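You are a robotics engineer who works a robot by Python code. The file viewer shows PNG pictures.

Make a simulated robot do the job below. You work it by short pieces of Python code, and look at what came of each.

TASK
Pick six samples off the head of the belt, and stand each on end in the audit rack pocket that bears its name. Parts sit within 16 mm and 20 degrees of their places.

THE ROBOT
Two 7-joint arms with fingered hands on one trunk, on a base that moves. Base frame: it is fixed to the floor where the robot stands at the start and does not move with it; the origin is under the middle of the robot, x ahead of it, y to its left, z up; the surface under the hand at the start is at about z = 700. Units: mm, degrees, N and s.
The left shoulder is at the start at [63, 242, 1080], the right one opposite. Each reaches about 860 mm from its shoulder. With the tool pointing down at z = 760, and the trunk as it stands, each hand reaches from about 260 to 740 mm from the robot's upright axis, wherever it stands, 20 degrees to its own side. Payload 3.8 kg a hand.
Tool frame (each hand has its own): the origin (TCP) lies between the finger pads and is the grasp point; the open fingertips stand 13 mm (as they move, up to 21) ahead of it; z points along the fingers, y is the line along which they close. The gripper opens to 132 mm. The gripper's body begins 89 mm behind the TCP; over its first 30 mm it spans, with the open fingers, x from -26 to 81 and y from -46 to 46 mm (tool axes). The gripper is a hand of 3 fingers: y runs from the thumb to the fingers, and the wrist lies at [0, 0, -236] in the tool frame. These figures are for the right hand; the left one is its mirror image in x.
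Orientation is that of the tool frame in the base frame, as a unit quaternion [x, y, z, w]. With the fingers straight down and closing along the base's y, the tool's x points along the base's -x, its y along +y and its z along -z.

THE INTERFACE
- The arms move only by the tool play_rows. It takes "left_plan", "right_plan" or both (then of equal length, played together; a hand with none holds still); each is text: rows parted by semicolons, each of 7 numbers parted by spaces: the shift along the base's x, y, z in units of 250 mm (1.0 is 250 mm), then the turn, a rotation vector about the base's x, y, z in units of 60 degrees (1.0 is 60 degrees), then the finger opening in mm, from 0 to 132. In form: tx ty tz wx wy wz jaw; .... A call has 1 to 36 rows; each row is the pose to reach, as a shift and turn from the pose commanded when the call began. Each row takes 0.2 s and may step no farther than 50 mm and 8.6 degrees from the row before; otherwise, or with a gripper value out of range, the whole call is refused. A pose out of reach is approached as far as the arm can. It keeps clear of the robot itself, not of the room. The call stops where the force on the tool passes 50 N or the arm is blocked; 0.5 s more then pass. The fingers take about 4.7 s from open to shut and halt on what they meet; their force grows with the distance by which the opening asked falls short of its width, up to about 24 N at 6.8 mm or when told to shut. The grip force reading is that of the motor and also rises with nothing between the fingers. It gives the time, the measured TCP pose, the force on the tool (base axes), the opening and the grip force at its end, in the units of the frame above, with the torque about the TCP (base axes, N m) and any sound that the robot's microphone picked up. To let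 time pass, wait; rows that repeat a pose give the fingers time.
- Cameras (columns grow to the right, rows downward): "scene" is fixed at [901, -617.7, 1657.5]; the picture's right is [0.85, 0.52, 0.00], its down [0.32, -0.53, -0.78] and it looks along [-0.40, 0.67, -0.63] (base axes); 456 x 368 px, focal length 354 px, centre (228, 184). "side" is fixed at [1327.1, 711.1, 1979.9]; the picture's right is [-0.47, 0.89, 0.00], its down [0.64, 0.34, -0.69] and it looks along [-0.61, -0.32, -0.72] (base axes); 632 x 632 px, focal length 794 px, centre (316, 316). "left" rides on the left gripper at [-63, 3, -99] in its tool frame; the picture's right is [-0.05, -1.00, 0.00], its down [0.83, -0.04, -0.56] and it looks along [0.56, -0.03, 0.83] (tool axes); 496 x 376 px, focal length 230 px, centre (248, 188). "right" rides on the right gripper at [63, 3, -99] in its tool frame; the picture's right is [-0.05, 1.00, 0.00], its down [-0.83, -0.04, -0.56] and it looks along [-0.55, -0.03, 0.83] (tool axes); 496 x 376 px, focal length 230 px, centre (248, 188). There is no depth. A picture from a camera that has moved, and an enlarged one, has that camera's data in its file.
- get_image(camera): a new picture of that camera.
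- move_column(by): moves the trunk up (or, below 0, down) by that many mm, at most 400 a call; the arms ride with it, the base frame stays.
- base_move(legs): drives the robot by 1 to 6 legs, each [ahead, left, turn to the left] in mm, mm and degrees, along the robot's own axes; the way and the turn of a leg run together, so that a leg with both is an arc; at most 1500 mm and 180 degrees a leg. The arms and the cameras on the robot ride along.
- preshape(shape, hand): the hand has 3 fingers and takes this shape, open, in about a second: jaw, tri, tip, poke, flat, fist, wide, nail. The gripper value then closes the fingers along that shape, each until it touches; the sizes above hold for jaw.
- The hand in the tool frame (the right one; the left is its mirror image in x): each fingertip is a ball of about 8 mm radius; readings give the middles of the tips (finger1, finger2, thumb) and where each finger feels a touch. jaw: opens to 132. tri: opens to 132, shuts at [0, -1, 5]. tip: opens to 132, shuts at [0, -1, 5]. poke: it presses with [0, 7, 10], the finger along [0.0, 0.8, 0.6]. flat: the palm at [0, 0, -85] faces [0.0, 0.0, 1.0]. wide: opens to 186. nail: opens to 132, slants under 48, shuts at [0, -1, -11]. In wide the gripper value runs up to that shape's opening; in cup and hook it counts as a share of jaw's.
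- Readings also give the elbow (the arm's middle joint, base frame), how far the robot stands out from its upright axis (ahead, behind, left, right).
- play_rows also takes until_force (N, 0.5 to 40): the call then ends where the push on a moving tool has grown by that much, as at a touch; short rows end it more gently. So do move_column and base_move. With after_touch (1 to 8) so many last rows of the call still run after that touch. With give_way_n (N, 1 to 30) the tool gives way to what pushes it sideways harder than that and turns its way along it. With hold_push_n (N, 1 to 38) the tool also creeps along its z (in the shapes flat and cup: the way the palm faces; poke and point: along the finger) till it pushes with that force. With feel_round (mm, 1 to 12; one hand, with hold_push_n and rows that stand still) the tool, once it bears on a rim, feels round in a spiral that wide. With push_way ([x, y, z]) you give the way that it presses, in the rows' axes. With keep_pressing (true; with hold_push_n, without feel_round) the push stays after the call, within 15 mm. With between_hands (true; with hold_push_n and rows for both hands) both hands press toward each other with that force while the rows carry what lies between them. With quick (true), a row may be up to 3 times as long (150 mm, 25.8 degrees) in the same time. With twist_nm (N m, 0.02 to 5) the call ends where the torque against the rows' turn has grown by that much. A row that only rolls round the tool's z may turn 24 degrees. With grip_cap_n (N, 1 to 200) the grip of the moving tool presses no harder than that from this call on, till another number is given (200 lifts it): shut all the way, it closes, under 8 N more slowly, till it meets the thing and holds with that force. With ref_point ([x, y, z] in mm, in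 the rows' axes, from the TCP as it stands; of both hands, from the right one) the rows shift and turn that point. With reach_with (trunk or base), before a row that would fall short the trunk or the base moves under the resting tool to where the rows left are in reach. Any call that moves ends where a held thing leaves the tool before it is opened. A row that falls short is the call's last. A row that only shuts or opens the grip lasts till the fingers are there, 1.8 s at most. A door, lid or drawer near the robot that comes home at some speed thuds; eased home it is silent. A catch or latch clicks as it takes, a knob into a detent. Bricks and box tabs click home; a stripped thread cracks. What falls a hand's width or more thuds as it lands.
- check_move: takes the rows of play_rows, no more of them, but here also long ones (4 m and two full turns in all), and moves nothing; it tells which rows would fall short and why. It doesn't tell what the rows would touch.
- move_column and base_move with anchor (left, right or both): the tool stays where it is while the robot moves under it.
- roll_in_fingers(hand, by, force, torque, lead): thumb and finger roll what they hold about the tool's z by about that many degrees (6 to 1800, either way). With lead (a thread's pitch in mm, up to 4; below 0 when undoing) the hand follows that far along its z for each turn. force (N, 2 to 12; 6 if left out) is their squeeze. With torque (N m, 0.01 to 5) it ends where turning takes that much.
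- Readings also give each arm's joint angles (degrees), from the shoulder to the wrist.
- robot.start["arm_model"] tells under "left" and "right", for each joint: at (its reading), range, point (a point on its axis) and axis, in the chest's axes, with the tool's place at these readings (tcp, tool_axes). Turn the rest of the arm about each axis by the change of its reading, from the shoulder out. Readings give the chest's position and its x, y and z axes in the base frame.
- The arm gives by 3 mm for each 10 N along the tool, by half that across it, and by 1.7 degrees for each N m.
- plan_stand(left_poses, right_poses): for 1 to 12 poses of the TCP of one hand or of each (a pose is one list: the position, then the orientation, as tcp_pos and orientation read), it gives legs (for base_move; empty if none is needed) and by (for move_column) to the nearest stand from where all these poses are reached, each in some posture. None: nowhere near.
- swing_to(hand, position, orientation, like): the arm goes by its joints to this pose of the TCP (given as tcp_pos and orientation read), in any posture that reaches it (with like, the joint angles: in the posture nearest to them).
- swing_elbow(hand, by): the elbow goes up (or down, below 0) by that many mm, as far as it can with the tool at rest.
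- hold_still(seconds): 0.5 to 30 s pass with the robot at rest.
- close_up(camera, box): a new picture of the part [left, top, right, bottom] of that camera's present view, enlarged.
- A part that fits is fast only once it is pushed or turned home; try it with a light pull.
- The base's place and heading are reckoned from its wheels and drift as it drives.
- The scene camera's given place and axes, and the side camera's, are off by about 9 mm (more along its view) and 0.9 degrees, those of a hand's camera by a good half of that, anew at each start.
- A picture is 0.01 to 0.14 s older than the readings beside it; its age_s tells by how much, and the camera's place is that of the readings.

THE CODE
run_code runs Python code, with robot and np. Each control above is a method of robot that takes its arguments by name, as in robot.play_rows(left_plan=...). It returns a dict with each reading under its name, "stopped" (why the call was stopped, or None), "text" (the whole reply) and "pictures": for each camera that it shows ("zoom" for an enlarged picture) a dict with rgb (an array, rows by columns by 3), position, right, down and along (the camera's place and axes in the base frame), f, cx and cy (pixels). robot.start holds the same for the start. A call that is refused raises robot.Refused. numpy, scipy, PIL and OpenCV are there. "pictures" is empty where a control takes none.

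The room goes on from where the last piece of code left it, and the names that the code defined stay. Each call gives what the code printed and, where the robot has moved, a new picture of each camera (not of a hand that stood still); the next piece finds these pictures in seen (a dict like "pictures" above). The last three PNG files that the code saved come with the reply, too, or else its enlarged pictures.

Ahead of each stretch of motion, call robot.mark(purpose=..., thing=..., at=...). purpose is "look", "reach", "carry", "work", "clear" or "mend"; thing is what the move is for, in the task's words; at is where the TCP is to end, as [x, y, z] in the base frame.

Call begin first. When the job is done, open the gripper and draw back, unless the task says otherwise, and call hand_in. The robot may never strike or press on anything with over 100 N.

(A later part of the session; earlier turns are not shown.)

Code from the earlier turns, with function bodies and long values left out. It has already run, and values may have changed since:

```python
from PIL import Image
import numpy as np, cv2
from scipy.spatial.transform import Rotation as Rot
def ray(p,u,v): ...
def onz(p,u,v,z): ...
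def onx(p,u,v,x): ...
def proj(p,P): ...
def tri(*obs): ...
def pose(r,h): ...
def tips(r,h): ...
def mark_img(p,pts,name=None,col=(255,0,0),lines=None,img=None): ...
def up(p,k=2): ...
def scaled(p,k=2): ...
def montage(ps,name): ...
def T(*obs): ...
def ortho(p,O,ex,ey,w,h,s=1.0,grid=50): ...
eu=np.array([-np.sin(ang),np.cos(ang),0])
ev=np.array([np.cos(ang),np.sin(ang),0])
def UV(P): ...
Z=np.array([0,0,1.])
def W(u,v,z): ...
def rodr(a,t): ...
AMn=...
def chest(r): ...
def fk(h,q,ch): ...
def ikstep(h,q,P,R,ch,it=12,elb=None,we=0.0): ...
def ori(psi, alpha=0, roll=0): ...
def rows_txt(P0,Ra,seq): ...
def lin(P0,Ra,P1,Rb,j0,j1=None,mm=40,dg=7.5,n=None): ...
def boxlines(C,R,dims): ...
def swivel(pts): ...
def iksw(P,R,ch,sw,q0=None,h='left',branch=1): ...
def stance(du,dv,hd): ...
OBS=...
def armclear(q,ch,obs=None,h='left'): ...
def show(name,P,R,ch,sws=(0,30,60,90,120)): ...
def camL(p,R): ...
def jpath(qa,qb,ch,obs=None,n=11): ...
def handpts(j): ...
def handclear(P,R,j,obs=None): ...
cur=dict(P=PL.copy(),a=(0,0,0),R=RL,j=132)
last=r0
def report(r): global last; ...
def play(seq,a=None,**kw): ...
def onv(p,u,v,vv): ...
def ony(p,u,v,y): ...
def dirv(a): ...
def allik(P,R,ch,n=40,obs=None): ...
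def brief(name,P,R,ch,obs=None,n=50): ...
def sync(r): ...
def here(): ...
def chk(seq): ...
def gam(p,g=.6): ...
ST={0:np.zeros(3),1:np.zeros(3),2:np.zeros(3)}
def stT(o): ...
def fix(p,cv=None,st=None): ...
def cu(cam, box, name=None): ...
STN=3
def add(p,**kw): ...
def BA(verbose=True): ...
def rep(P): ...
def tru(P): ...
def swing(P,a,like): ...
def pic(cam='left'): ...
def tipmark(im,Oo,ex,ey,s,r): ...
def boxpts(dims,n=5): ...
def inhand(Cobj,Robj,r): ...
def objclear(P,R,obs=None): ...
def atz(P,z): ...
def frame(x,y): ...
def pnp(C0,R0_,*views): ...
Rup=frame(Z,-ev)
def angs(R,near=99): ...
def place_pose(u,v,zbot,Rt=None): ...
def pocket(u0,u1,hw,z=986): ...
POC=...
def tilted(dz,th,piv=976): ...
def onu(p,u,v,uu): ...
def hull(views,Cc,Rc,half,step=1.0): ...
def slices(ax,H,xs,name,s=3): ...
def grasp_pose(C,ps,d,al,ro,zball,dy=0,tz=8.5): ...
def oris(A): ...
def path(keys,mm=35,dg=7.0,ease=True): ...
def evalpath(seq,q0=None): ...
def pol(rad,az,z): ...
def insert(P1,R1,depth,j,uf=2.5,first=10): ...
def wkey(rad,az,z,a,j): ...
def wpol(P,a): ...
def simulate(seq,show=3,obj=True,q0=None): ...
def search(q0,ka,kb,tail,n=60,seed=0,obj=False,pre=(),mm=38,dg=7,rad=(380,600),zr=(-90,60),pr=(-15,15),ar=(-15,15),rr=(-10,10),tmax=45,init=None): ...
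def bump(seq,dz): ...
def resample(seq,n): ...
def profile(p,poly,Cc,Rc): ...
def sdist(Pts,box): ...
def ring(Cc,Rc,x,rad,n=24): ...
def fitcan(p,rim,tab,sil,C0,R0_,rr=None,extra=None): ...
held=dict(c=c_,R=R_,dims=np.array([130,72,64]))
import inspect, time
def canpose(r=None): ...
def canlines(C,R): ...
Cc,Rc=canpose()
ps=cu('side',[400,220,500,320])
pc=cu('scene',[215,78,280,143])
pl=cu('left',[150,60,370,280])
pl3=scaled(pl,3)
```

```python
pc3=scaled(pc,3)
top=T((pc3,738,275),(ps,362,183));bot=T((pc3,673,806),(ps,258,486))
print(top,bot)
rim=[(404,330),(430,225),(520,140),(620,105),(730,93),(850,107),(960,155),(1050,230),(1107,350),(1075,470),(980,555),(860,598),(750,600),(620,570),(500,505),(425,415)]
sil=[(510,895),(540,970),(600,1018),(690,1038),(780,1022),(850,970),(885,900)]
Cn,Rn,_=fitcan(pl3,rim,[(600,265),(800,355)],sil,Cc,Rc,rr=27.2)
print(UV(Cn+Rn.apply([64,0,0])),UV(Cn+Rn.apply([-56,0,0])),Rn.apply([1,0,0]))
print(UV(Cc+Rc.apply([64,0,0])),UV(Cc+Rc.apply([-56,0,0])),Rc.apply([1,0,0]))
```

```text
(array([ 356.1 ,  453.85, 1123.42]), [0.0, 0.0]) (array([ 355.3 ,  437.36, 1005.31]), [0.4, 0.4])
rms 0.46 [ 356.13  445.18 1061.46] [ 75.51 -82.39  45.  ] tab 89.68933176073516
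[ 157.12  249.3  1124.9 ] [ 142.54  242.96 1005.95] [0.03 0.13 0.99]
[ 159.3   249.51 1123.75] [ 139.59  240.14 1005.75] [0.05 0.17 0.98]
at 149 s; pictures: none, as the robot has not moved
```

```python
ax=np.array([.018,.134,.99]);ax/=np.linalg.norm(ax);a0=Rc.apply([1,0,0])
Rn2=Rot.from_rotvec(np.cross(a0,ax))*Rc
held_old=dict(held)
c_,R_=inhand(np.array([355.8,445.2,1060.6]),Rn2,last);held=dict(c=c_,R=R_,dims=np.array([130,75,64]))
Ph,ah=place_pose(167.7,73,1003);print(UV(Ph),np.round(ah,1))
Pd,_=place_pose(167.7,73,919)
kd=(Ph+10*Z-12*eu+45*ev,(ah[0]+7,ah[1],ah[2]),34)
s2=path([here(),kd,(Ph,tuple(ah),34)],mm=30,dg=6)
tl2=[(Ph+(Pd-Ph)*t,ori(*ah),34) for t in np.linspace(.2,1,5)]
simulate(s2+tl2,1);print(chk(s2+tl2))
for j in (50,66,72,76,84): print(j,handclear(Pd,ori(*ah),j,{'oat':OBS['oat']}),handclear(Pd,ori(*ah),j,{'rack':OBS['rack']}))
```

```text
[ 171.14   59.73 1099.02] [ 37.5 -62.7   2.2]
0 [ 151.  223. 1097.] [ 58. -57.  -0.] [ -49   36  104  130 -122   88  -40] 0 el [  40. -155. 1064.] (93, 'upper', 'rack') (83, 'oat') (41, 'rack')
1 [ 151.  198. 1103.] [ 56. -59.   0.] [ -48   30  107  133 -120   86  -45] 0 el [  26. -182. 1052.] (104, 'wrist', 'oat') (73, 'oat') (25, 'rack')
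2 [ 151.  172. 1107.] [ 53. -61.   1.] [ -47   24  111  134 -116   82  -52] 0 el [   8. -207. 1036.] (100, 'wrist', 'oat') (60, 'oat') (23, 'rack')
3 [ 153.  147. 1108.] [ 50. -62.   2.] [ -46   19  114  134 -111   79  -61] 0 el [ -13. -229. 1020.] (96, 'wrist', 'oat') (48, 'oat') (25, 'rack')
4 [ 157.  121. 1109.] [ 47. -63.   2.] [ -45   14  117  132 -104   76  -70] 0 el [ -33. -247. 1007.] (90, 'wrist', 'oat') (42, 'oat') (26, 'rack')
5 [ 161.   96. 1108.] [ 43. -63.   2.] [-44  10 119 128 -97  75 -80] 0 el [ -50. -259.  998.] (82, 'wrist', 'oat') (37, 'oat') (25, 'rack')
6 [ 167.   71. 1103.] [ 39. -63.   2.] [-43   7 121 124 -90  75 -90] 0 el [ -63. -267.  989.] (72, 'wrist', 'oat') (30, 'oat') (20, 'rack')
7 [ 171.   60. 1099.] [ 38. -63.   2.] [-43   6 122 121 -87  76 -96] 0 el [ -68. -269.  984.] (68, 'wrist', 'oat') (26, 'oat') (16, 'rack')
8 [ 171.   60. 1082.] [ 38. -63.   2.] [-40   4 121 122 -88  75 -97] 0 el [ -75. -268.  971.] (65, 'wrist', 'oat') (26, 'oat') (-1, 'rack')
9 [ 171.   60. 1065.] [ 38. -63.   2.] [-38   3 120 123 -89  75 -98] 0 el [ -82. -266.  958.] (64, 'wrist', 'oat') (26, 'oat') (-18, 'rack')
10 [ 171.   60. 1049.] [ 38. -63.   2.] [ -36    1  119  124  -91   74 -100] 0 el [ -90. -264.  945.] (61, 'wrist', 'rack') (26, 'oat') (-34, 'rack')
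11 [ 171.   60. 1032.] [ 38. -63.   2.] [ -34    0  118  125  -92   73 -102] 0 el [ -98. -262.  933.] (44, 'wrist', 'rack') (23, 'rack') (-36, 'rack')
12 [ 171.   60. 1015.] [ 38. -63.   2.] [ -32   -2  117  125  -93   73 -104] 0 el [-107. -260.  922.] (27, 'wrist', 'rack') (6, 'rack') (-36, 'rack')
every row is in reach
50 (19, 'oat') (7, 'rack')
66 (12, 'oat') (7, 'rack')
72 (9, 'oat') (7, 'rack')
76 (7, 'oat') (7, 'rack')
84 (4, 'oat') (7, 'rack')
at 149 s; pictures: scene, side
```

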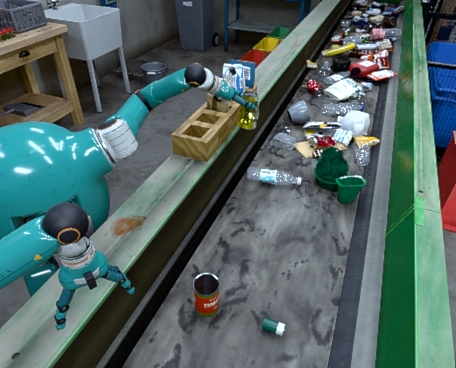

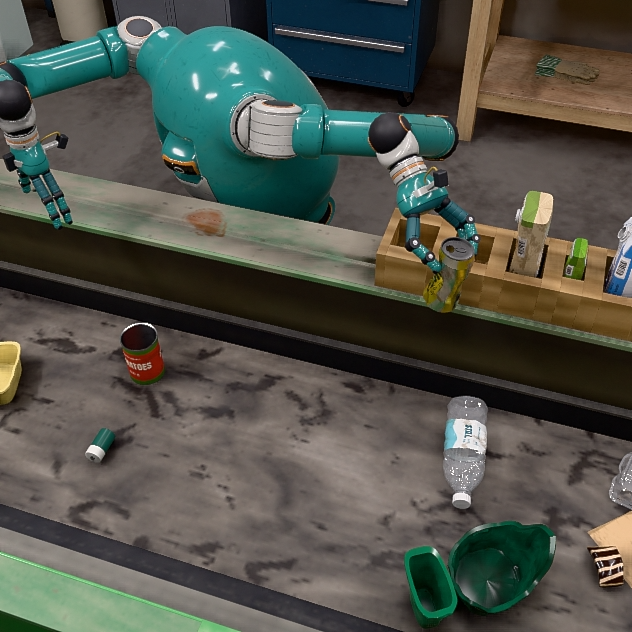

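```python
r=play(s2,ah)
Cc,Rc=canpose();print(UV(Cc),Rc.apply([1,0,0]))
ps=cu('side',[415,170,525,280]);pc=cu('scene',[172,75,247,150]);pl=pic()
L=canlines(Cc,Rc)[:48]+pocket(*POC['can'])
montage([mark_img(fix(p),[],lines=L) for p in (ps,scaled(pc,2))],'m')
montage([ps,scaled(pc,2)],'m1')
montage([mark_img(fix(scaled(pl,2)),[],lines=L),scaled(pl,2)],'m2')
```

```text
stopped: None | t 150.5
 tcp [ 168.5  436.3 1096.4] uv [ 169.93   59.21 1096.4 ] ang [ 37.56 -62.77   2.04] gap 50.1 grip 10.1 F [-1.5, 0.2, 0.2] T [-0.03, 0.01, -0.02]
 q [-41.9   5.4 122.1 121.7 -87.1  76.5 -95.8] elbow [ -69.3  -265.61  980.5 ] sw 137 (68, 'wrist', 'oat') chest [  41.9 -215.7 1094.6] [8.3, -203.6, -23.9]
  left_touch [[-12.3, 27.3, 5.4], [10.6, 26.1, 4.2], [-1.3, -28.4, 5.2]]
  left joints allow a turn about the tool's z of [70.0, -270.0]
  stops so far 2
  []
[ 166.42   72.54 1065.41] [-0.  0.  1.]
at 151 s; pictures: scene, left, side, m.png, m1.png, m2.png
```

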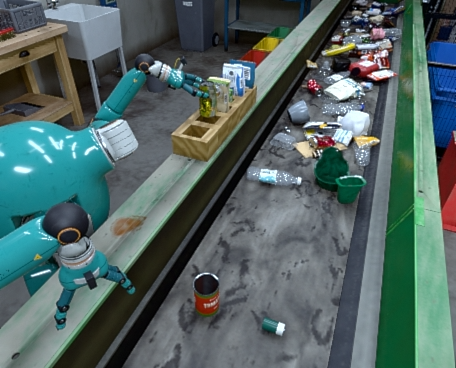

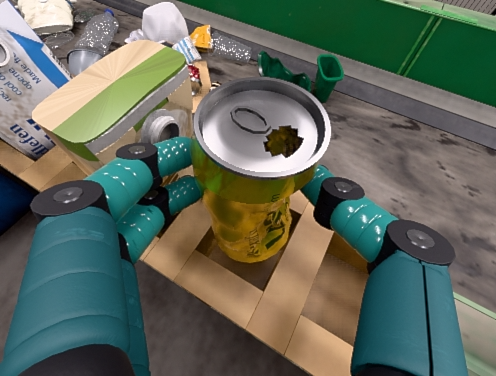

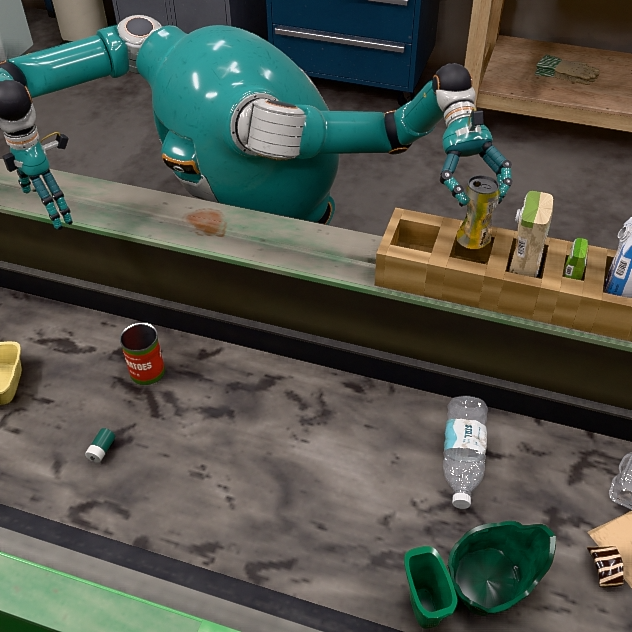

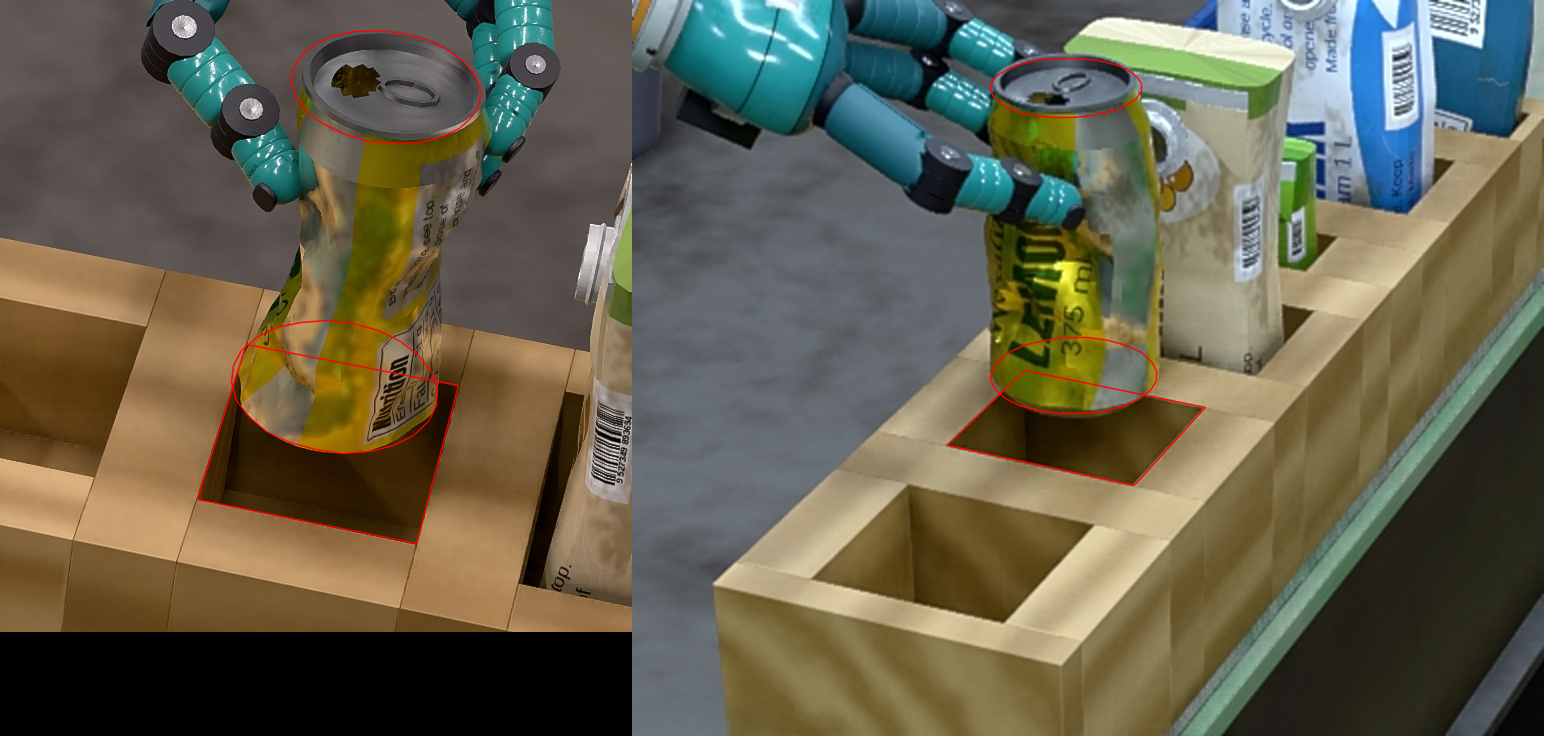

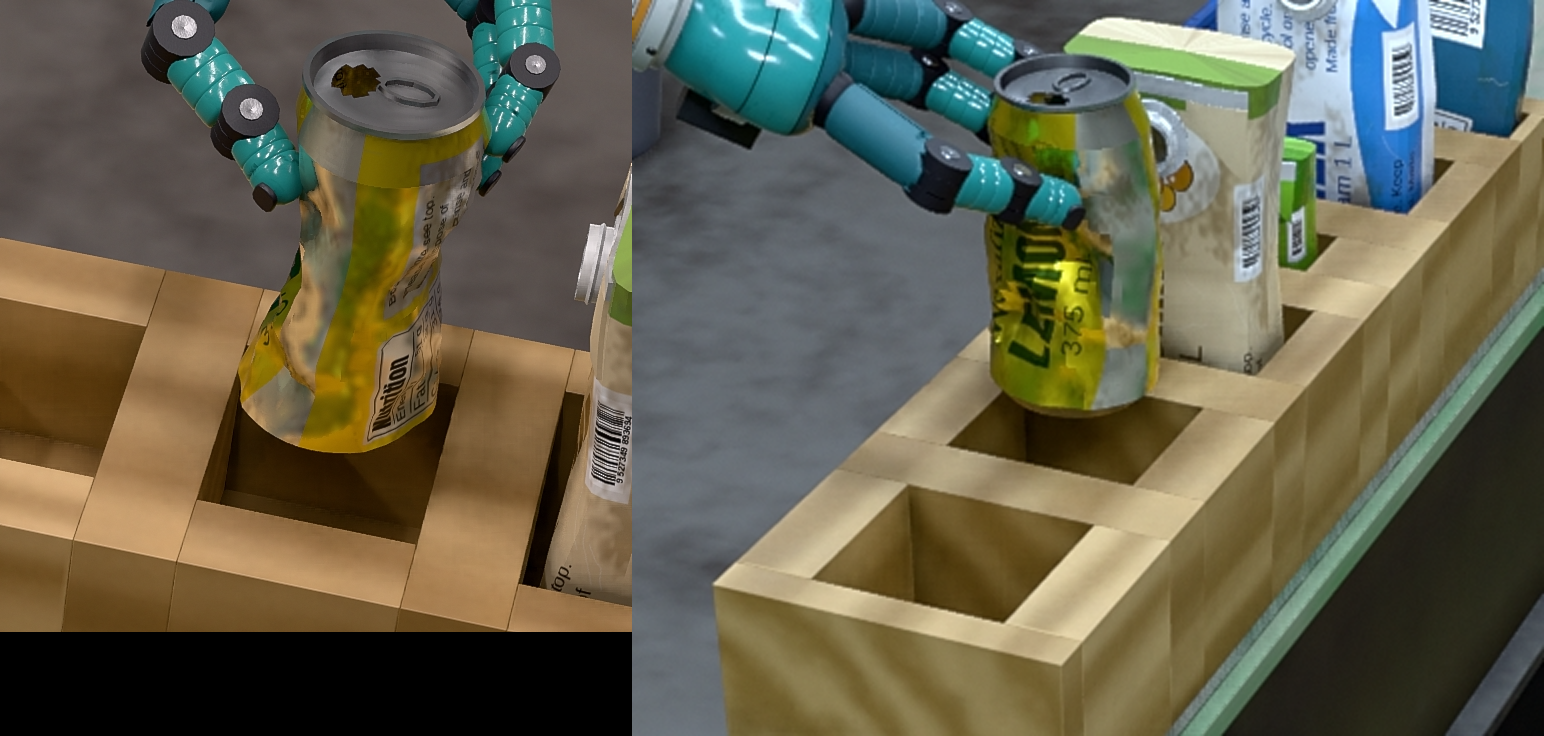

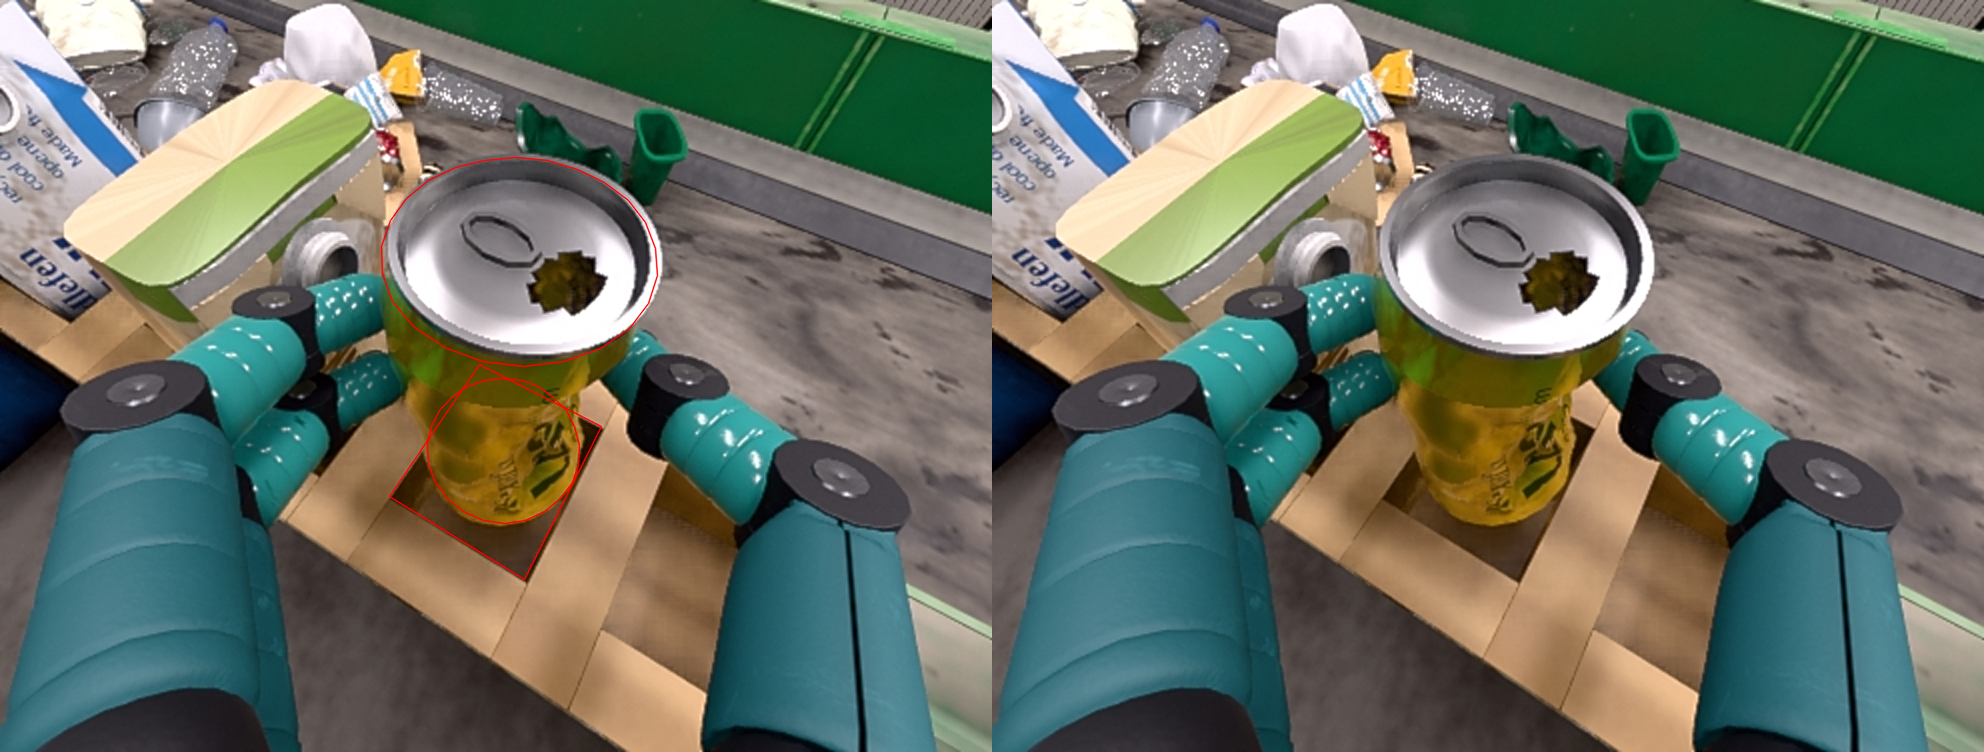

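```python
r=insert(cur['P']+0.7*eu,cur['R'],84,34)
Cc,Rc=canpose();print(UV(Cc),Rc.apply([1,0,0]))
ps=cu('side',[415,180,525,290]);pc=cu('scene',[172,80,247,155]);pl=pic()
montage([ps,scaled(pc,2)],'m1')
```

```text
every row is in reach
stopped: stopped in row 19 (left hand): the force on the tool changed by as much as was asked; the commanded pose now lies on the row's line, as far along as the tool got | t 155.2
 tcp [ 169.   438.8 1015.1] uv [ 172.32   60.1  1015.1 ] ang [ 37.65 -62.75   1.98] gap 50.3 grip 10.1 F [0.4, -0.8, 0.7] T [0.02, 0.02, 0.01]
 q [ -31.5   -1.   118.   124.7  -93.5   73.7 -103.4] elbow [-105.05 -254.67  920.3 ] sw 137 (28, 'wrist', 'rack') chest [  41.9 -218.6 1092.4] [8.3, -203.6, -23.9]
  left_touch [[-12.2, 27.6, 3.4], [11.0, 25.6, 5.0], [-1.2, -27.7, 4.7]]
  left joints allow a turn about the tool's z of [60.0, -280.0]
  stops so far 2
  stopped in row 19 (left hand) the force on the tool changed by as much as was asked; the commanded pose now lies on the row's line, as far along as the tool got
  []
[168.8   73.44 984.11] [-0.  0.  1.]
at 155 s; pictures: scene, left, side, m1.png
```

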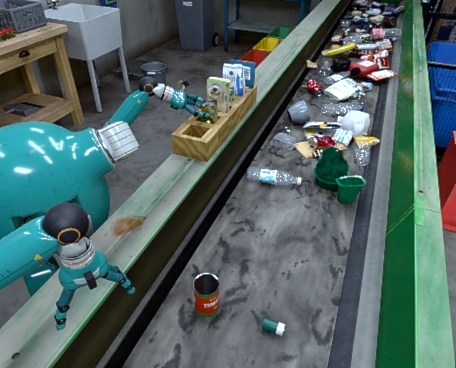

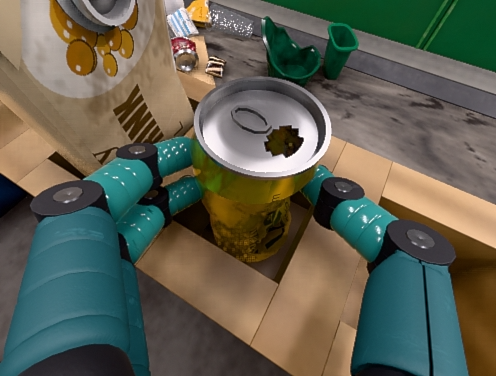

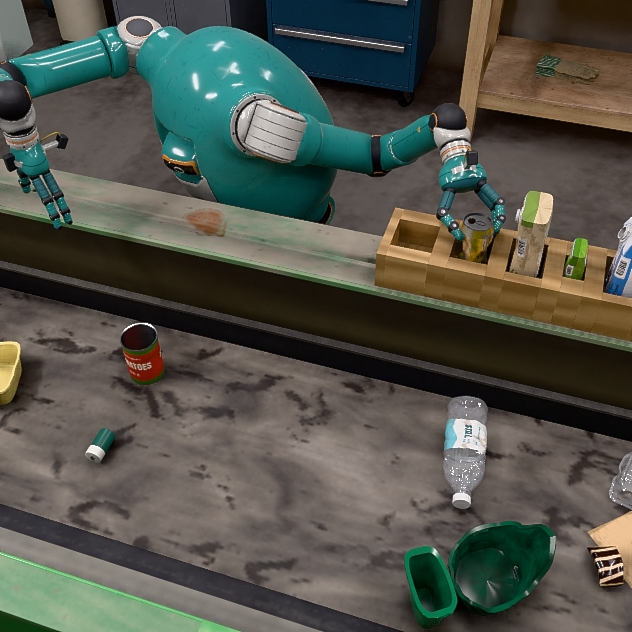

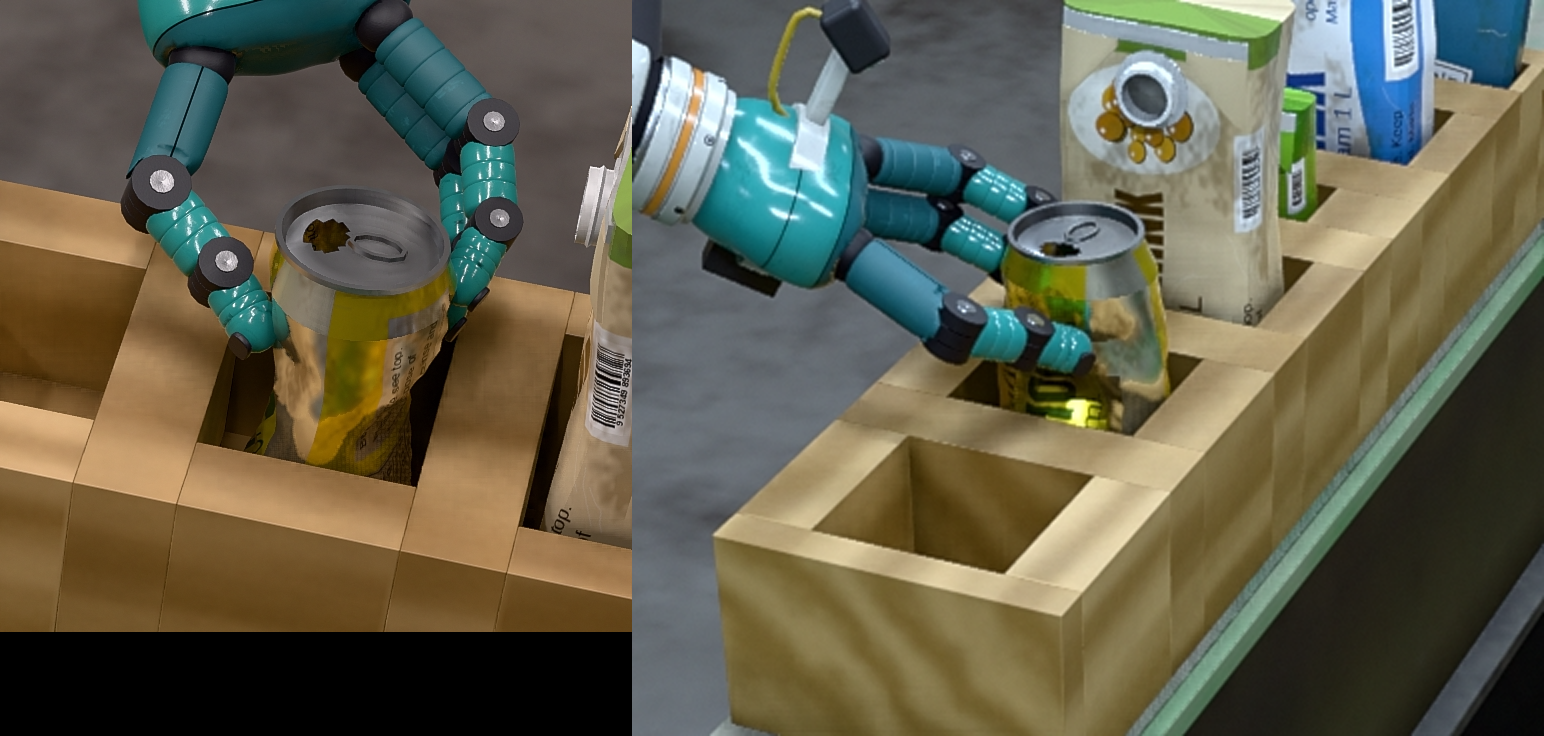

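```python
canxy=W(168,73,0)
OBS['can']=(canxy[0],canxy[1],37,1050)
tinobs=OBS['tin'];Ct=np.array([tinobs[0],tinobs[1],811.]);print(UV(Ct))
noTin={k:v for k,v in OBS.items() if k!='tin'}
ch=chest(last);rng=AMn['left']['rng']
def marg(q): return min((q-rng[:,0]).min(),(rng[:,1]-q).min())
print('grasp')
for al in (-10,-20,-30):
  for psd in (-60,-30,0,30,60):
    P,a=grasp_pose(Ct,psd,0,al,0,790,tz=4.5)
    out=[]
    for sw in (85,100,115):
        q,e=iksw(P,ori(*a),ch,sw,np.array([69,68,-22,80,0,0,0.]))
        out.append('%d:%s m%d c%d'%(sw,q.round().astype(int).tolist(),marg(q) if e<1 else -99,armclear(q,ch,noTin)[0]))
    print(al,round(a[0]),' | '.join(out))
```

```text
[-432.94  338.92  811.  ]
grasp
-10 -60 85:[61, 87, -45, 122, -99, 72, -74] m21 c112 | 100:[47, 76, -23, 121, -105, 85, -77] m22 c69 | 115:[41, 64, -10, 121, -112, 98, -81] m17 c19
-10 -30 85:[65, 86, -49, 125, -105, 75, -38] m18 c116 | 100:[49, 76, -26, 124, -110, 88, -42] m19 c70 | 115:[43, 64, -13, 124, -117, 101, -48] m14 c19
-10 0 85:[72, 84, -55, 125, -108, 80, -4] m18 c114 | 100:[55, 74, -32, 125, -113, 93, -9] m19 c73 | 115:[47, 63, -18, 124, -120, 106, -15] m9 c23
-10 30 85:[78, 81, -61, 123, -106, 86, 27] m21 c102 | 100:[61, 72, -37, 122, -112, 99, 22] m16 c76 | 115:[52, 61, -22, 122, -120, 111, 16] m4 c28
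-10 60 85:[82, 78, -64, 119, -102, 89, 55] m25 c89 | 100:[65, 70, -41, 118, -109, 102, 51] m12 c78 | 115:[56, 60, -25, 118, -118, 115, 46] m0 c34
-20 -60 85:[42, 89, -28, 126, -104, 62, -75] m17 c76 | 100:[32, 77, -11, 126, -108, 75, -79] m18 c42 | 115:[30, 64, -2, 125, -113, 88, -84] m18 c-1
-20 -30 85:[52, 88, -39, 132, -117, 70, -33] m11 c93 | 100:[39, 76, -19, 131, -120, 82, -40] m12 c58 | 115:[34, 64, -8, 131, -125, 94, -47] m12 c1
-20 0 85:[69, 84, -55, 133, -122, 82, 4] m11 c95 | 100:[51, 74, -32, 132, -125, 94, -4] m11 c65 | 115:[43, 62, -18, 132, -132, 105, -13] m10 c11
-20 30 85:[81, 78, -66, 128, -117, 92, 36] m16 c84 | 100:[63, 70, -43, 127, -123, 104, 28] m10 c72 | 115:[53, 59, -27, 127, -131, 115, 19] m0 c23
-20 60 85:[87, 73, -70, 119, -108, 98, 62] m17 c51 | 100:[70, 66, -48, 119, -115, 111, 57] m4 c51 | 115:[60, 56, -32, 118, -125, 122, 49] m-7 c33
-30 -60 85:[22, 88, -11, 128, -109, 51, -77] m15 c39 | 100:[19, 76, -1, 128, -111, 64, -83] m15 c-3 | 115:[19, 63, 6, 128, -115, 76, -89] m15 c-30
-30 -30 85:[37, 88, -29, 138, -132, 65, -27] m6 c63 | 100:[27, 75, -13, 137, -133, 75, -37] m7 c25 | 115:[24, 62, -4, 137, -135, 86, -48] m7 c-23
-30 0 85:[67, 82, -58, 139, -137, 86, 12] m5 c64 | 100:[48, 73, -35, 138, -140, 96, 1] m5 c55 | 115:[39, 61, -21, 138, -146, 104, -11] m6 c-2
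-30 30 85:[83, 73, -72, 131, -127, 100, 43] m12 c69 | 100:[66, 66, -50, 131, -134, 111, 33] m3 c66 | 115:[54, 56, -34, 130, -144, 121, 22] m-5 c16
-30 60 85:[90, 66, -75, 118, -113, 107, 67] m8 c20 | 100:[74, 61, -55, 118, -121, 119, 60] m-3 c20 | 115:[63, 52, -39, 117, -134, 129, 50] m-14 c20
at 155 s; pictures: none, as the robot has not moved
```

```python
C1=W(57.5,73,1039)
for al in (-10,-20,-30):
  for psd in (-20,0,20,40,60):
    P,a=grasp_pose(C1,psd,0,al,0,1018,tz=4.5)
    out=[]
    for sw,dz in ((100,0),(120,0),(120,75)):
        q,e=iksw(P+dz*Z,ori(*a),ch,sw,np.array([-45,30,100,120,0,0,0.]))
        out.append('%d:%s m%d c%d'%(sw,q.round().astype(int).tolist(),marg(q) if e<1 else -99,armclear(q,ch,noTin)[0]))
    print(al,round(a[0]),' | '.join(out),handclear(P,ori(*a),92,{k:OBS[k] for k in('can','oat')}))
```

```text
-10 -20 100:[-66, 26, 101, 116, -67, 104, -129] m-99 c45 | 120:[-53, 29, 109, 116, -73, 119, -123] m-3 c46 | 120:[-60, 35, 118, 107, -66, 122, -121] m-7 c107 (1, 'can')
-10 0 100:[-66, 24, 102, 119, -69, 102, -108] m-99 c49 | 120:[-53, 28, 110, 119, -75, 117, -103] m-1 c50 | 120:[-61, 34, 119, 110, -67, 121, -101] m-5 c110 (-1, 'can')
-10 20 100:[-66, 23, 103, 122, -72, 102, -87] m-99 c53 | 120:[-53, 28, 111, 122, -77, 117, -82] m-1 c54 | 120:[-61, 34, 120, 113, -69, 120, -81] m-5 c112 (0, 'can')
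-10 40 100:[-66, 24, 104, 124, -74, 102, -65] m-99 c57 | 120:[-52, 28, 111, 124, -79, 118, -61] m-2 c58 | 120:[-61, 34, 120, 115, -71, 121, -60] m-6 c115 (10, 'can')
-10 60 100:[-66, 25, 104, 126, -76, 104, -42] m-99 c60 | 120:[-52, 30, 111, 126, -81, 120, -39] m-5 c61 | 120:[-60, 36, 121, 117, -73, 124, -38] m-8 c117 (27, 'can')
-20 -20 100:[-66, 20, 99, 114, -62, 97, -135] m-99 c39 | 120:[-53, 24, 109, 114, -68, 111, -129] m3 c40 | 120:[-61, 30, 116, 106, -61, 115, -126] m0 c102 (-2, 'can')
-20 0 100:[-66, 17, 101, 120, -66, 93, -114] m-99 c47 | 120:[-54, 21, 110, 120, -71, 107, -109] m7 c48 | 120:[-61, 27, 118, 111, -64, 111, -107] m4 c107 (-1, 'can')
-20 20 100:[-66, 15, 103, 126, -71, 92, -91] m-99 c55 | 120:[-54, 19, 112, 125, -76, 106, -87] m9 c57 | 120:[-62, 25, 119, 117, -68, 109, -85] m4 c112 (1, 'can')
-20 40 100:[-66, 16, 104, 131, -77, 93, -67] m-99 c63 | 120:[-53, 20, 113, 130, -81, 108, -64] m7 c64 | 120:[-62, 26, 121, 122, -72, 111, -63] m3 c117 (12, 'can')
-20 60 100:[-66, 19, 105, 134, -82, 97, -42] m-99 c69 | 120:[-53, 24, 113, 134, -85, 113, -40] m1 c70 | 120:[-61, 30, 122, 125, -77, 116, -39] m-1 c121 (28, 'can')
-30 -20 100:[-66, 16, 96, 112, -56, 92, -142] m-99 c33 | 120:[-53, 19, 107, 111, -63, 105, -134] m9 c34 | 120:[-60, 24, 114, 104, -55, 108, -131] m5 c95 (-7, 'can')
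-30 0 100:[-66, 10, 98, 120, -62, 85, -121] m-99 c45 | 120:[-53, 14, 109, 120, -68, 98, -115] m12 c47 | 120:[-61, 19, 116, 113, -60, 102, -112] m4 c102 (-1, 'can')
-30 20 100:[-66, 7, 101, 129, -70, 81, -97] m-99 c58 | 120:[-54, 11, 111, 129, -75, 95, -92] m12 c59 | 120:[-62, 17, 119, 121, -66, 98, -90] m4 c110 (3, 'can')
-30 40 100:[-66, 7, 103, 136, -79, 82, -70] m-99 c68 | 120:[-54, 11, 113, 136, -83, 97, -68] m7 c70 | 120:[-62, 18, 121, 128, -73, 100, -66] m4 c118 (13, 'can')
-30 60 100:[-66, 12, 105, 142, -88, 89, -41] m-99 c68 | 120:[-53, 17, 114, 142, -90, 105, -41] m2 c70 | 120:[-61, 23, 124, 133, -80, 108, -40] m4 c124 (29, 'can')
at 155 s; pictures: none, as the robot has not moved
```

```python
P0=cur['P'].copy();a0_=np.array(cur['a']);yt=cur['R'].apply([0,1,0]);ft=dirv(a0_[0])
print(UV(P0),a0_)
opn=[(P0,cur['R'],58),(P0-1*yt,cur['R'],64),(P0-2.5*yt,cur['R'],70),(P0-4*yt,cur['R'],76),(P0-5*yt,cur['R'],82)]
kr0=(P0-5*yt,tuple(a0_),82);kr1=(P0-5*yt-10*ft+45*Z,tuple(a0_),84);kr2=(P0-14*yt+2*ft+88*Z,tuple(a0_+[3,2,0]),86);kr3=(W(130,150,1112),(50,-55,0),90)
sr=path([kr0,kr1,kr2,kr3],mm=28)
for s in opn+sr: print(UV(s[0]).round(),round(s[2]),handclear(*s,{'oat':OBS['oat']}),handclear(*s,{'can':OBS['can']}))
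qr,em,cl,dq=evalpath(opn+sr);print(qr.round(),em,cl)
al=-22
R1={}
for psd in (0,25):
    Pg,ag=grasp_pose(Ct,psd,0,al,0,790,tz=4.5)
    kb=(Pg+85*Z,ag,104);tl=[(Pg+z*Z,ori(*ag),104) for z in (60,40,20,0)]
    print(psd)
    R1[psd]=search(qr,kr3,kb,tl,n=300,rad=(430,600),zr=(-60,60),pr=(-20,20),ar=(-10,35),rr=(-20,15),tmax=25)
```

```text
[ 171.84   59.73 1015.1 ] [ 37.54 -62.73   2.22]
[ 172.   60. 1015.] 58 (15, 'oat') (-19, 'can')
[ 171.   60. 1015.] 64 (13, 'oat') (-15, 'can')
[ 170.   61. 1015.] 70 (12, 'oat') (-11, 'can')
[ 168.   62. 1015.] 76 (10, 'oat') (-6, 'can')
[ 167.   62. 1015.] 82 (9, 'oat') (-2, 'can')
[ 166.   58. 1027.] 83 (10, 'oat') (-2, 'can')
[ 163.   54. 1052.] 84 (12, 'oat') (1, 'can')
[ 162.   56. 1078.] 85 (13, 'oat') (17, 'can')
[ 161.   66. 1101.] 86 (14, 'oat') (33, 'can')
[ 154.   90. 1108.] 87 (22, 'oat') (38, 'can')
[ 145.  114. 1111.] 89 (32, 'oat') (40, 'can')
[ 135.  138. 1112.] 90 (42, 'oat') (40, 'can')
[ 130.  150. 1112.] 90 (47, 'oat') (40, 'can')
[ -53.   21.  114.  133. -103.   82.  -55.] 0.0 10
0
22.0 (22, array([ -65.,  133.,   70.,  126., -120.,   63.,   14.]), 80, 24, 9, 62, 99) [[428.0, -8.0, 11.0, -3.0, 28.0, 10.0], [465.0, -0.0, -0.0, 4.0, 39.0, 1.0]]
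22.0 (22, array([ -66.,  133.,   71.,  126., -120.,   63.,   14.]), 81, 24, 11, 62, 99) [[457.0, -9.0, 23.0, -3.0, 36.0, 5.0], [473.0, -3.0, 6.0, -2.0, 38.0, 0.0]]
298 ok of 300
25
22.0 (22, array([ -66.,  139.,   74.,  121., -113.,   73.,   37.]), 82, 24, 10, 69, 99) [[433.0, -11.0, 22.0, -2.0, 23.0, 10.0], [459.0, 4.0, 14.0, 3.0, 34.0, 7.0]]
22.0 (22, array([ -65.,  139.,   72.,  121., -113.,   73.,   37.]), 81, 24, 10, 69, 99) [[427.0, -12.0, 6.0, -2.0, 22.0, 12.0], [438.0, 3.0, 23.0, -0.0, 31.0, 3.0]]
298 ok of 300
at 155 s; pictures: none, as the robot has not moved
```

```python
def trace(seq,q0,obs=None):
    q=np.array(q0,float);ch=chest(last);Q=[];E=[];C=[]
    for P,R,j in seq:
        q,e,pts=ikstep('left',q,P,R,ch,it=8);Q.append(q);E.append(e);C.append(armclear(q,ch,obs)[0])
    return np.array(Q),np.array(E),np.array(C)
fixed={k:v for k,v in OBS.items() if k not in('tin','can')}
qn=np.array(last['left_joint angles'])
al=-22
best=[]
rs=np.random.RandomState(1);t0=time.time()
def mk(x):
    Pg,ag=grasp_pose(Ct,x[0],0,al,0,790,tz=4.5)
    k2=(P0-22*yt+0*ft+86*Z,tuple(a0_+[0,3,0]),86)
    k3=(W(x[1],x[2],x[3]),(x[4],x[5],x[6]),96);k4=(W(x[7],x[8],x[9]),(x[10],x[11],x[12]),104)
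    kb=(Pg+85*Z,ag,104)
    return path([kr0,kr1,k2,k3,k4,kb],mm=38),[(Pg+z*Z,ori(*ag),104) for z in (60,40,20,0)]
x0=np.array([10,20,190,1085,32,-45,0,-250,310,980,20,-30,0.]);sg=np.array([6,25,25,15,6,5,4,25,25,15,6,5,4])
while time.time()-t0<40:
    x=(min(best,key=lambda b:b[0])[1] if best else x0)+(len(best)>0)*rs.normal(size=13)*sg*rs.uniform(.2,1)
    s,tl=mk(x);Q,E,C=trace(s+tl,qn,fixed)
    m=min(marg(q) for q in Q);hc=min(handclear(*p)[0] for p in s[5:-1])
    c=len(s)+10*E.max()+1.0*max(0,8-m)+.3*max(0,55-C[4:].min())+.5*max(0,35-hc)+.05*(abs(x[6])+abs(x[12]))
    best.append((c,x,len(s),m,C[4:].min(),hc))
b=min(best,key=lambda b:b[0]);print(len(best),best[0],b)
sT,tlT=mk(b[1]);simulate(sT+tlT,1,obj=False)
```

```text
618 (np.float64(195.4211103104252), array([  10.,   20.,  190., 1085.,   32.,  -45.,    0., -250.,  310.,  980.,   20.,  -30.,    0.]), 22, np.float64(0.0), np.int64(-4), 36) (np.float64(30.021986908005914), array([   0.05,   -1.06,  191.47, 1086.29,   29.32,  -42.6 ,   -0.36, -230.9 ,  284.24,  975.9 ,   19.93,  -21.33,    0.  ]), 22, np.float64(0.0), np.int64(60), 37)
0 [ 166.   56. 1033.] [ 38. -63.   2.] [ -34    0  120  125  -91   75 -102] 0 el [-102. -260.  930.] (20, 'wrist', 'can') (-3, 'can') 
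1 [ 161.   54. 1070.] [ 38. -63.   2.] [-38   2 122 124 -88  77 -98] 0 el [ -87. -267.  957.] (45, 'wrist', 'can') (10, 'can') 
2 [ 152.   71. 1100.] [ 38. -60.   2.] [-44   7 122 124 -87  79 -90] 0 el [ -63. -267.  995.] (66, 'wrist', 'can') (22, 'oat') 
3 [ 126.   98. 1099.] [ 37. -56.   2.] [-47  11 120 128 -88  81 -82] 0 el [ -48. -263. 1016.] (69, 'wrist', 'can') (29, 'can') 
4 [  98.  123. 1097.] [ 35. -52.   1.] [-50  14 119 132 -87  82 -75] 0 el [ -34. -255. 1034.] (79, 'wrist', 'can') (26, 'can') 
5 [  68.  146. 1094.] [ 33. -49.   1.] [-52  18 117 135 -86  83 -69] 0 el [ -20. -245. 1054.] (95, 'wrist', 'can') (37, 'can') 
6 [  37.  167. 1091.] [ 31. -46.  -0.] [-55  23 117 137 -85  83 -62] 0 el [  -5. -230. 1076.] (117, 'wrist', 'can') (64, 'can') 
7 [   6.  187. 1087.] [ 30. -43.  -0.] [-58  28 116 139 -83  84 -55] 0 el [  10. -212. 1102.] (124, 'wrist', 'rack') (80, 'rack') 
8 [ -27.  205. 1081.] [ 28. -40.  -0.] [-61  34 116 141 -82  84 -48] 0 el [  23. -187. 1130.] (126, 'wrist', 'rack') (79, 'rack') 
9 [ -59.  221. 1069.] [ 27. -36.  -0.] [-65  40 115 143 -81  83 -41] 0 el [  34. -158. 1157.] (131, 'wrist', 'rack') (77, 'rack') 
10 [ -90.  235. 1054.] [ 26. -32.  -0.] [-66  48 114 144 -81  85 -34] 0 el [  45. -117. 1173.] (131, 'upper', 'rack') (83, 'rack') 
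11 [-122.  247. 1037.] [ 25. -28.  -0.] [-58  59 111 144 -82  94 -26] 0 el [  60.  -51. 1151.] (98, 'upper', 'rack') (98, 'rack') 
12 [-153.  258. 1019.] [ 24. -25.  -0.] [-43  69 101 144 -84 105 -18] 0 el [  60.   25. 1112.] (41, 'upper', 'can') (118, 'rack') 
13 [-184.  269. 1001.] [ 22. -23.  -0.] [-44  76  96 144 -85 101 -13] 0 el [  51.   55. 1128.] (50, 'upper', 'can') (121, 'ledge') 
14 [-216.  279.  984.] [ 21. -22.  -0.] [-45  82  91 144 -87  97  -8] 0 el [  39.   87. 1143.] (69, 'upper', 'can') (119, 'ledge') 
15 [-248.  290.  968.] [ 19. -21.   0.] [-46  89  87 143 -90  93  -3] 0 el [  22.  119. 1157.] (96, 'upper', 'can') (122, 'ledge') 
16 [-281.  300.  952.] [ 16. -21.   0.] [-47  96  83 142 -93  89   1] 0 el [  -0.  149. 1169.] (113, 'upper', 'rack') (124, 'ledge') 
17 [-314.  309.  936.] [ 13. -21.   0.] [-48 103  80 140 -96  85   3] 0 el [ -26.  177. 1180.] (128, 'upper', 'rack') (114, 'tin') 
18 [-347.  317.  920.] [ 10. -21.   0.] [-49 110  78 138 -99  81   5] 0 el [ -54.  203. 1188.] (125, 'wrist', 'ledge') (95, 'tin') 
19 [-380.  325.  904.] [  6. -22.   0.] [ -51  117   76  135 -102   77    6] 0 el [ -85.  224. 1193.] (122, 'wrist', 'ledge') (79, 'tin') 
20 [-413.  333.  887.] [  2. -22.   0.] [ -52  123   75  131 -104   73    6] 0 el [-117.  243. 1194.] (117, 'wrist', 'tin') (63, 'tin') 
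21 [-430.  336.  879.] [  0. -22.   0.] [ -53  126   74  129 -105   71    5] 0 el [-133.  251. 1194.] (109, 'wrist', 'tin') (55, 'tin') 
22 [-430.  336.  854.] [  0. -22.   0.] [ -56  128   72  129 -109   68    8] 0 el [-140.  256. 1188.] (84, 'wrist', 'tin') (34, 'tin') 
23 [-430.  336.  834.] [  0. -22.   0.] [ -58  130   70  128 -113   66   10] 0 el [-146.  260. 1182.] (64, 'wrist', 'tin') (17, 'tin') 
24 [-430.  336.  814.] [  0. -22.   0.] [ -60  131   69  127 -116   64   12] 0 el [-154.  264. 1176.] (44, 'wrist', 'tin') (9, 'tin') 
25 [-430.  336.  794.] [  0. -22.   0.] [ -63  133   68  126 -120   62   15] 0 el [-161.  269. 1169.] (24, 'wrist', 'tin') (9, 'tin')
at 155 s; pictures: none, as the robot has not moved
```

```python
best=[];t0=time.time()
fixed2={k:v for k,v in OBS.items() if k!='tin'}
def mk(x):
    Pg,ag=grasp_pose(Ct,x[0],0,al,0,790,tz=4.5)
    k2=(P0-22*yt+0*ft+90*Z,tuple(a0_+[0,3,0]),86)
    k3=(W(x[1],x[2],x[3]),(x[4],x[5],x[6]),96);k4=(W(x[7],x[8],x[9]),(x[10],x[11],x[12]),104)
    kb=(Pg+85*Z,ag,104)
    return path([kr0,kr1,k2,k3,k4,kb],mm=38),[(Pg+z*Z,ori(*ag),104) for z in (60,40,20,0)]
x0=np.array([0,60,270,1080,32,-35,0,-210,400,970,18,-12,0.])
while time.time()-t0<45:
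    x=(min(best,key=lambda b:b[0])[1] if best else x0)+(len(best)>0)*rs.normal(size=13)*sg*rs.uniform(.2,1)
    s,tl=mk(x);Q,E,C=trace(s+tl,qn,fixed2)
    m=min(marg(q) for q in Q);hc=min(handclear(*p)[0] for p in s[4:-1])
    c=len(s)+10*E.max()+2.0*max(0,7-m)+.3*max(0,60-C[4:].min())+.5*max(0,30-hc)+.05*(abs(x[6])+abs(x[12]))+.2*sum(marg(q)<1 for q in Q)
    best.append((c,x,len(s),m,C[4:].min(),hc))
b=min(best,key=lambda b:b[0]);print(len(best),best[0],b)
sT,tlT=mk(b[1]);simulate(sT+tlT,1,obj=False)
print(chk(opn[-1:]+sT+tlT))
```

```text
625 (np.float64(43.100031074273396), array([   0.,   60.,  270., 1080.,   32.,  -35.,    0., -210.,  400.,  970.,   18.,  -12.,    0.]), 25, np.float64(0.0), np.int64(71), 29) (np.float64(27.56759315771459), array([  10.85,   23.81,  279.09, 1087.51,   41.61,  -48.15,   -4.  , -219.83,  456.22,  947.69,   24.04,  -13.01,  -27.35]), 26, np.float64(7.499089261764112), np.int64(63), 31)
0 [ 166.   56. 1033.] [ 38. -63.   2.] [ -34    0  120  125  -91   75 -102] 0 el [-102. -260.  930.] (20, 'wrist', 'can') (-2, 'can') 
1 [ 161.   54. 1070.] [ 38. -63.   2.] [-38   2 122 124 -88  77 -98] 0 el [ -87. -267.  957.] (45, 'wrist', 'can') (11, 'can') 
2 [ 154.   68. 1103.] [ 38. -60.   2.] [-44   7 122 124 -87  79 -91] 0 el [ -63. -268.  995.] (69, 'wrist', 'can') (21, 'oat') 
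3 [ 135.  101. 1103.] [ 38. -57.   2.] [-47  11 120 128 -90  79 -82] 0 el [ -46. -260. 1014.] (68, 'wrist', 'can') (33, 'can') 
4 [ 117.  134. 1102.] [ 39. -56.   1.] [-49  15 117 131 -93  79 -72] 0 el [ -28. -248. 1031.] (72, 'wrist', 'can') (31, 'can') 
5 [  98.  167. 1099.] [ 40. -54.   0.] [-51  21 114 134 -97  80 -62] 0 el [  -8. -230. 1049.] (84, 'wrist', 'can') (39, 'can') 
6 [  79.  199. 1097.] [ 40. -53.  -1.] [ -53   27  112  136 -100   81  -53] 0 el [  11. -207. 1069.] (102, 'wrist', 'can') (60, 'can') 
7 [  59.  231. 1094.] [ 41. -51.  -2.] [ -54   33  109  137 -102   82  -44] 0 el [  29. -178. 1090.] (118, 'upper', 'rack') (89, 'can') 
8 [  38.  262. 1090.] [ 42. -50.  -3.] [ -56   41  107  136 -104   83  -36] 0 el [  44. -145. 1110.] (108, 'upper', 'rack') (109, 'rack') 
9 [  14.  290. 1085.] [ 42. -47.  -5.] [ -57   48  106  135 -104   84  -29] 0 el [  54. -109. 1128.] (102, 'upper', 'rack') (122, 'rack') 
10 [ -10.  318. 1076.] [ 41. -43.  -7.] [ -58   54  104  132 -102   84  -25] 0 el [  59.  -74. 1139.] (96, 'upper', 'rack') (136, 'rack') 
11 [ -34.  344. 1063.] [ 39. -39. -10.] [ -57   60  101  128 -100   83  -23] 0 el [  61.  -42. 1144.] (91, 'upper', 'can') (150, 'rack') 
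12 [ -58.  369. 1049.] [ 38. -34. -13.] [-56  65  98 124 -97  81 -23] 0 el [  61.  -13. 1145.] (77, 'upper', 'can') (166, 'rack') 
13 [ -83.  393. 1033.] [ 36. -30. -16.] [-54  70  94 119 -93  78 -24] 0 el [  58.   14. 1145.] (67, 'upper', 'can') (187, 'rack') 
14 [-108.  414. 1015.] [ 34. -25. -19.] [-52  74  89 114 -89  74 -27] 0 el [  53.   40. 1144.] (63, 'upper', 'can') (211, 'rack') 
15 [-135.  433.  997.] [ 31. -20. -22.] [-50  78  84 109 -84  71 -30] 0 el [  47.   65. 1144.] (64, 'upper', 'can') (236, 'rack') 
16 [-164.  448.  978.] [ 29. -17. -25.] [-48  83  78 105 -79  67 -34] 0 el [  38.   89. 1144.] (71, 'upper', 'can') (236, 'belt') 
17 [-196.  457.  959.] [ 26. -14. -27.] [-47  87  73 102 -75  63 -37] 0 el [  28.  110. 1146.] (82, 'upper', 'can') (216, 'belt') 
18 [-230.  454.  943.] [ 23. -13. -27.] [-46  90  70 104 -74  59 -36] 0 el [  20.  125. 1151.] (95, 'upper', 'can') (200, 'belt') 
19 [-264.  446.  930.] [ 21. -13. -26.] [-47  93  68 108 -77  57 -31] 0 el [   9.  140. 1158.] (102, 'upper', 'rack') (180, 'tin') 
20 [-297.  433.  918.] [ 19. -14. -22.] [-48  98  68 112 -82  56 -24] 0 el [  -5.  158. 1166.] (112, 'upper', 'rack') (147, 'tin') 
21 [-329.  416.  907.] [ 17. -15. -18.] [-49 103  69 116 -88  57 -16] 0 el [ -25.  178. 1175.] (124, 'upper', 'rack') (116, 'tin') 
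22 [-360.  397.  898.] [ 15. -16. -13.] [-49 109  69 120 -94  60  -6] 0 el [ -50.  201. 1183.] (135, 'upper', 'ledge') (91, 'tin') 
23 [-389.  374.  889.] [ 13. -18.  -8.] [-49 117  69 124 -99  65   4] 0 el [ -84.  225. 1191.] (121, 'wrist', 'tin') (73, 'tin') 
24 [-417.  349.  882.] [ 12. -21.  -3.] [ -49  125   69  126 -102   71   13] 0 el [-128.  246. 1200.] (113, 'wrist', 'tin') (61, 'tin') 
25 [-430.  336.  879.] [ 11. -22.   0.] [ -48  130   69  127 -103   73   17] 0 el [-153.  256. 1203.] (109, 'wrist', 'tin') (56, 'tin') 
26 [-430.  336.  854.] [ 11. -22.   0.] [ -51  132   68  127 -107   71   20] 0 el [-161.  261. 1197.] (84, 'wrist', 'tin') (34, 'tin') 
27 [-430.  336.  834.] [ 11. -22.   0.] [ -53  133   66  127 -110   69   22] 0 el [-168.  265. 1191.] (64, 'wrist', 'tin') (17, 'tin') 
28 [-430.  336.  814.] [ 11. -22.   0.] [ -56  135   65  126 -113   67   24] 0 el [-176.  269. 1184.] (44, 'wrist', 'tin') (9, 'tin') 
29 [-430.  336.  794.] [ 11. -22.   0.] [ -58  137   64  125 -116   65   26] 0 el [-184.  273. 1177.] (24, 'wrist', 'tin') (9, 'tin') 
every row is in reach
at 155 s; pictures: scene, side
```

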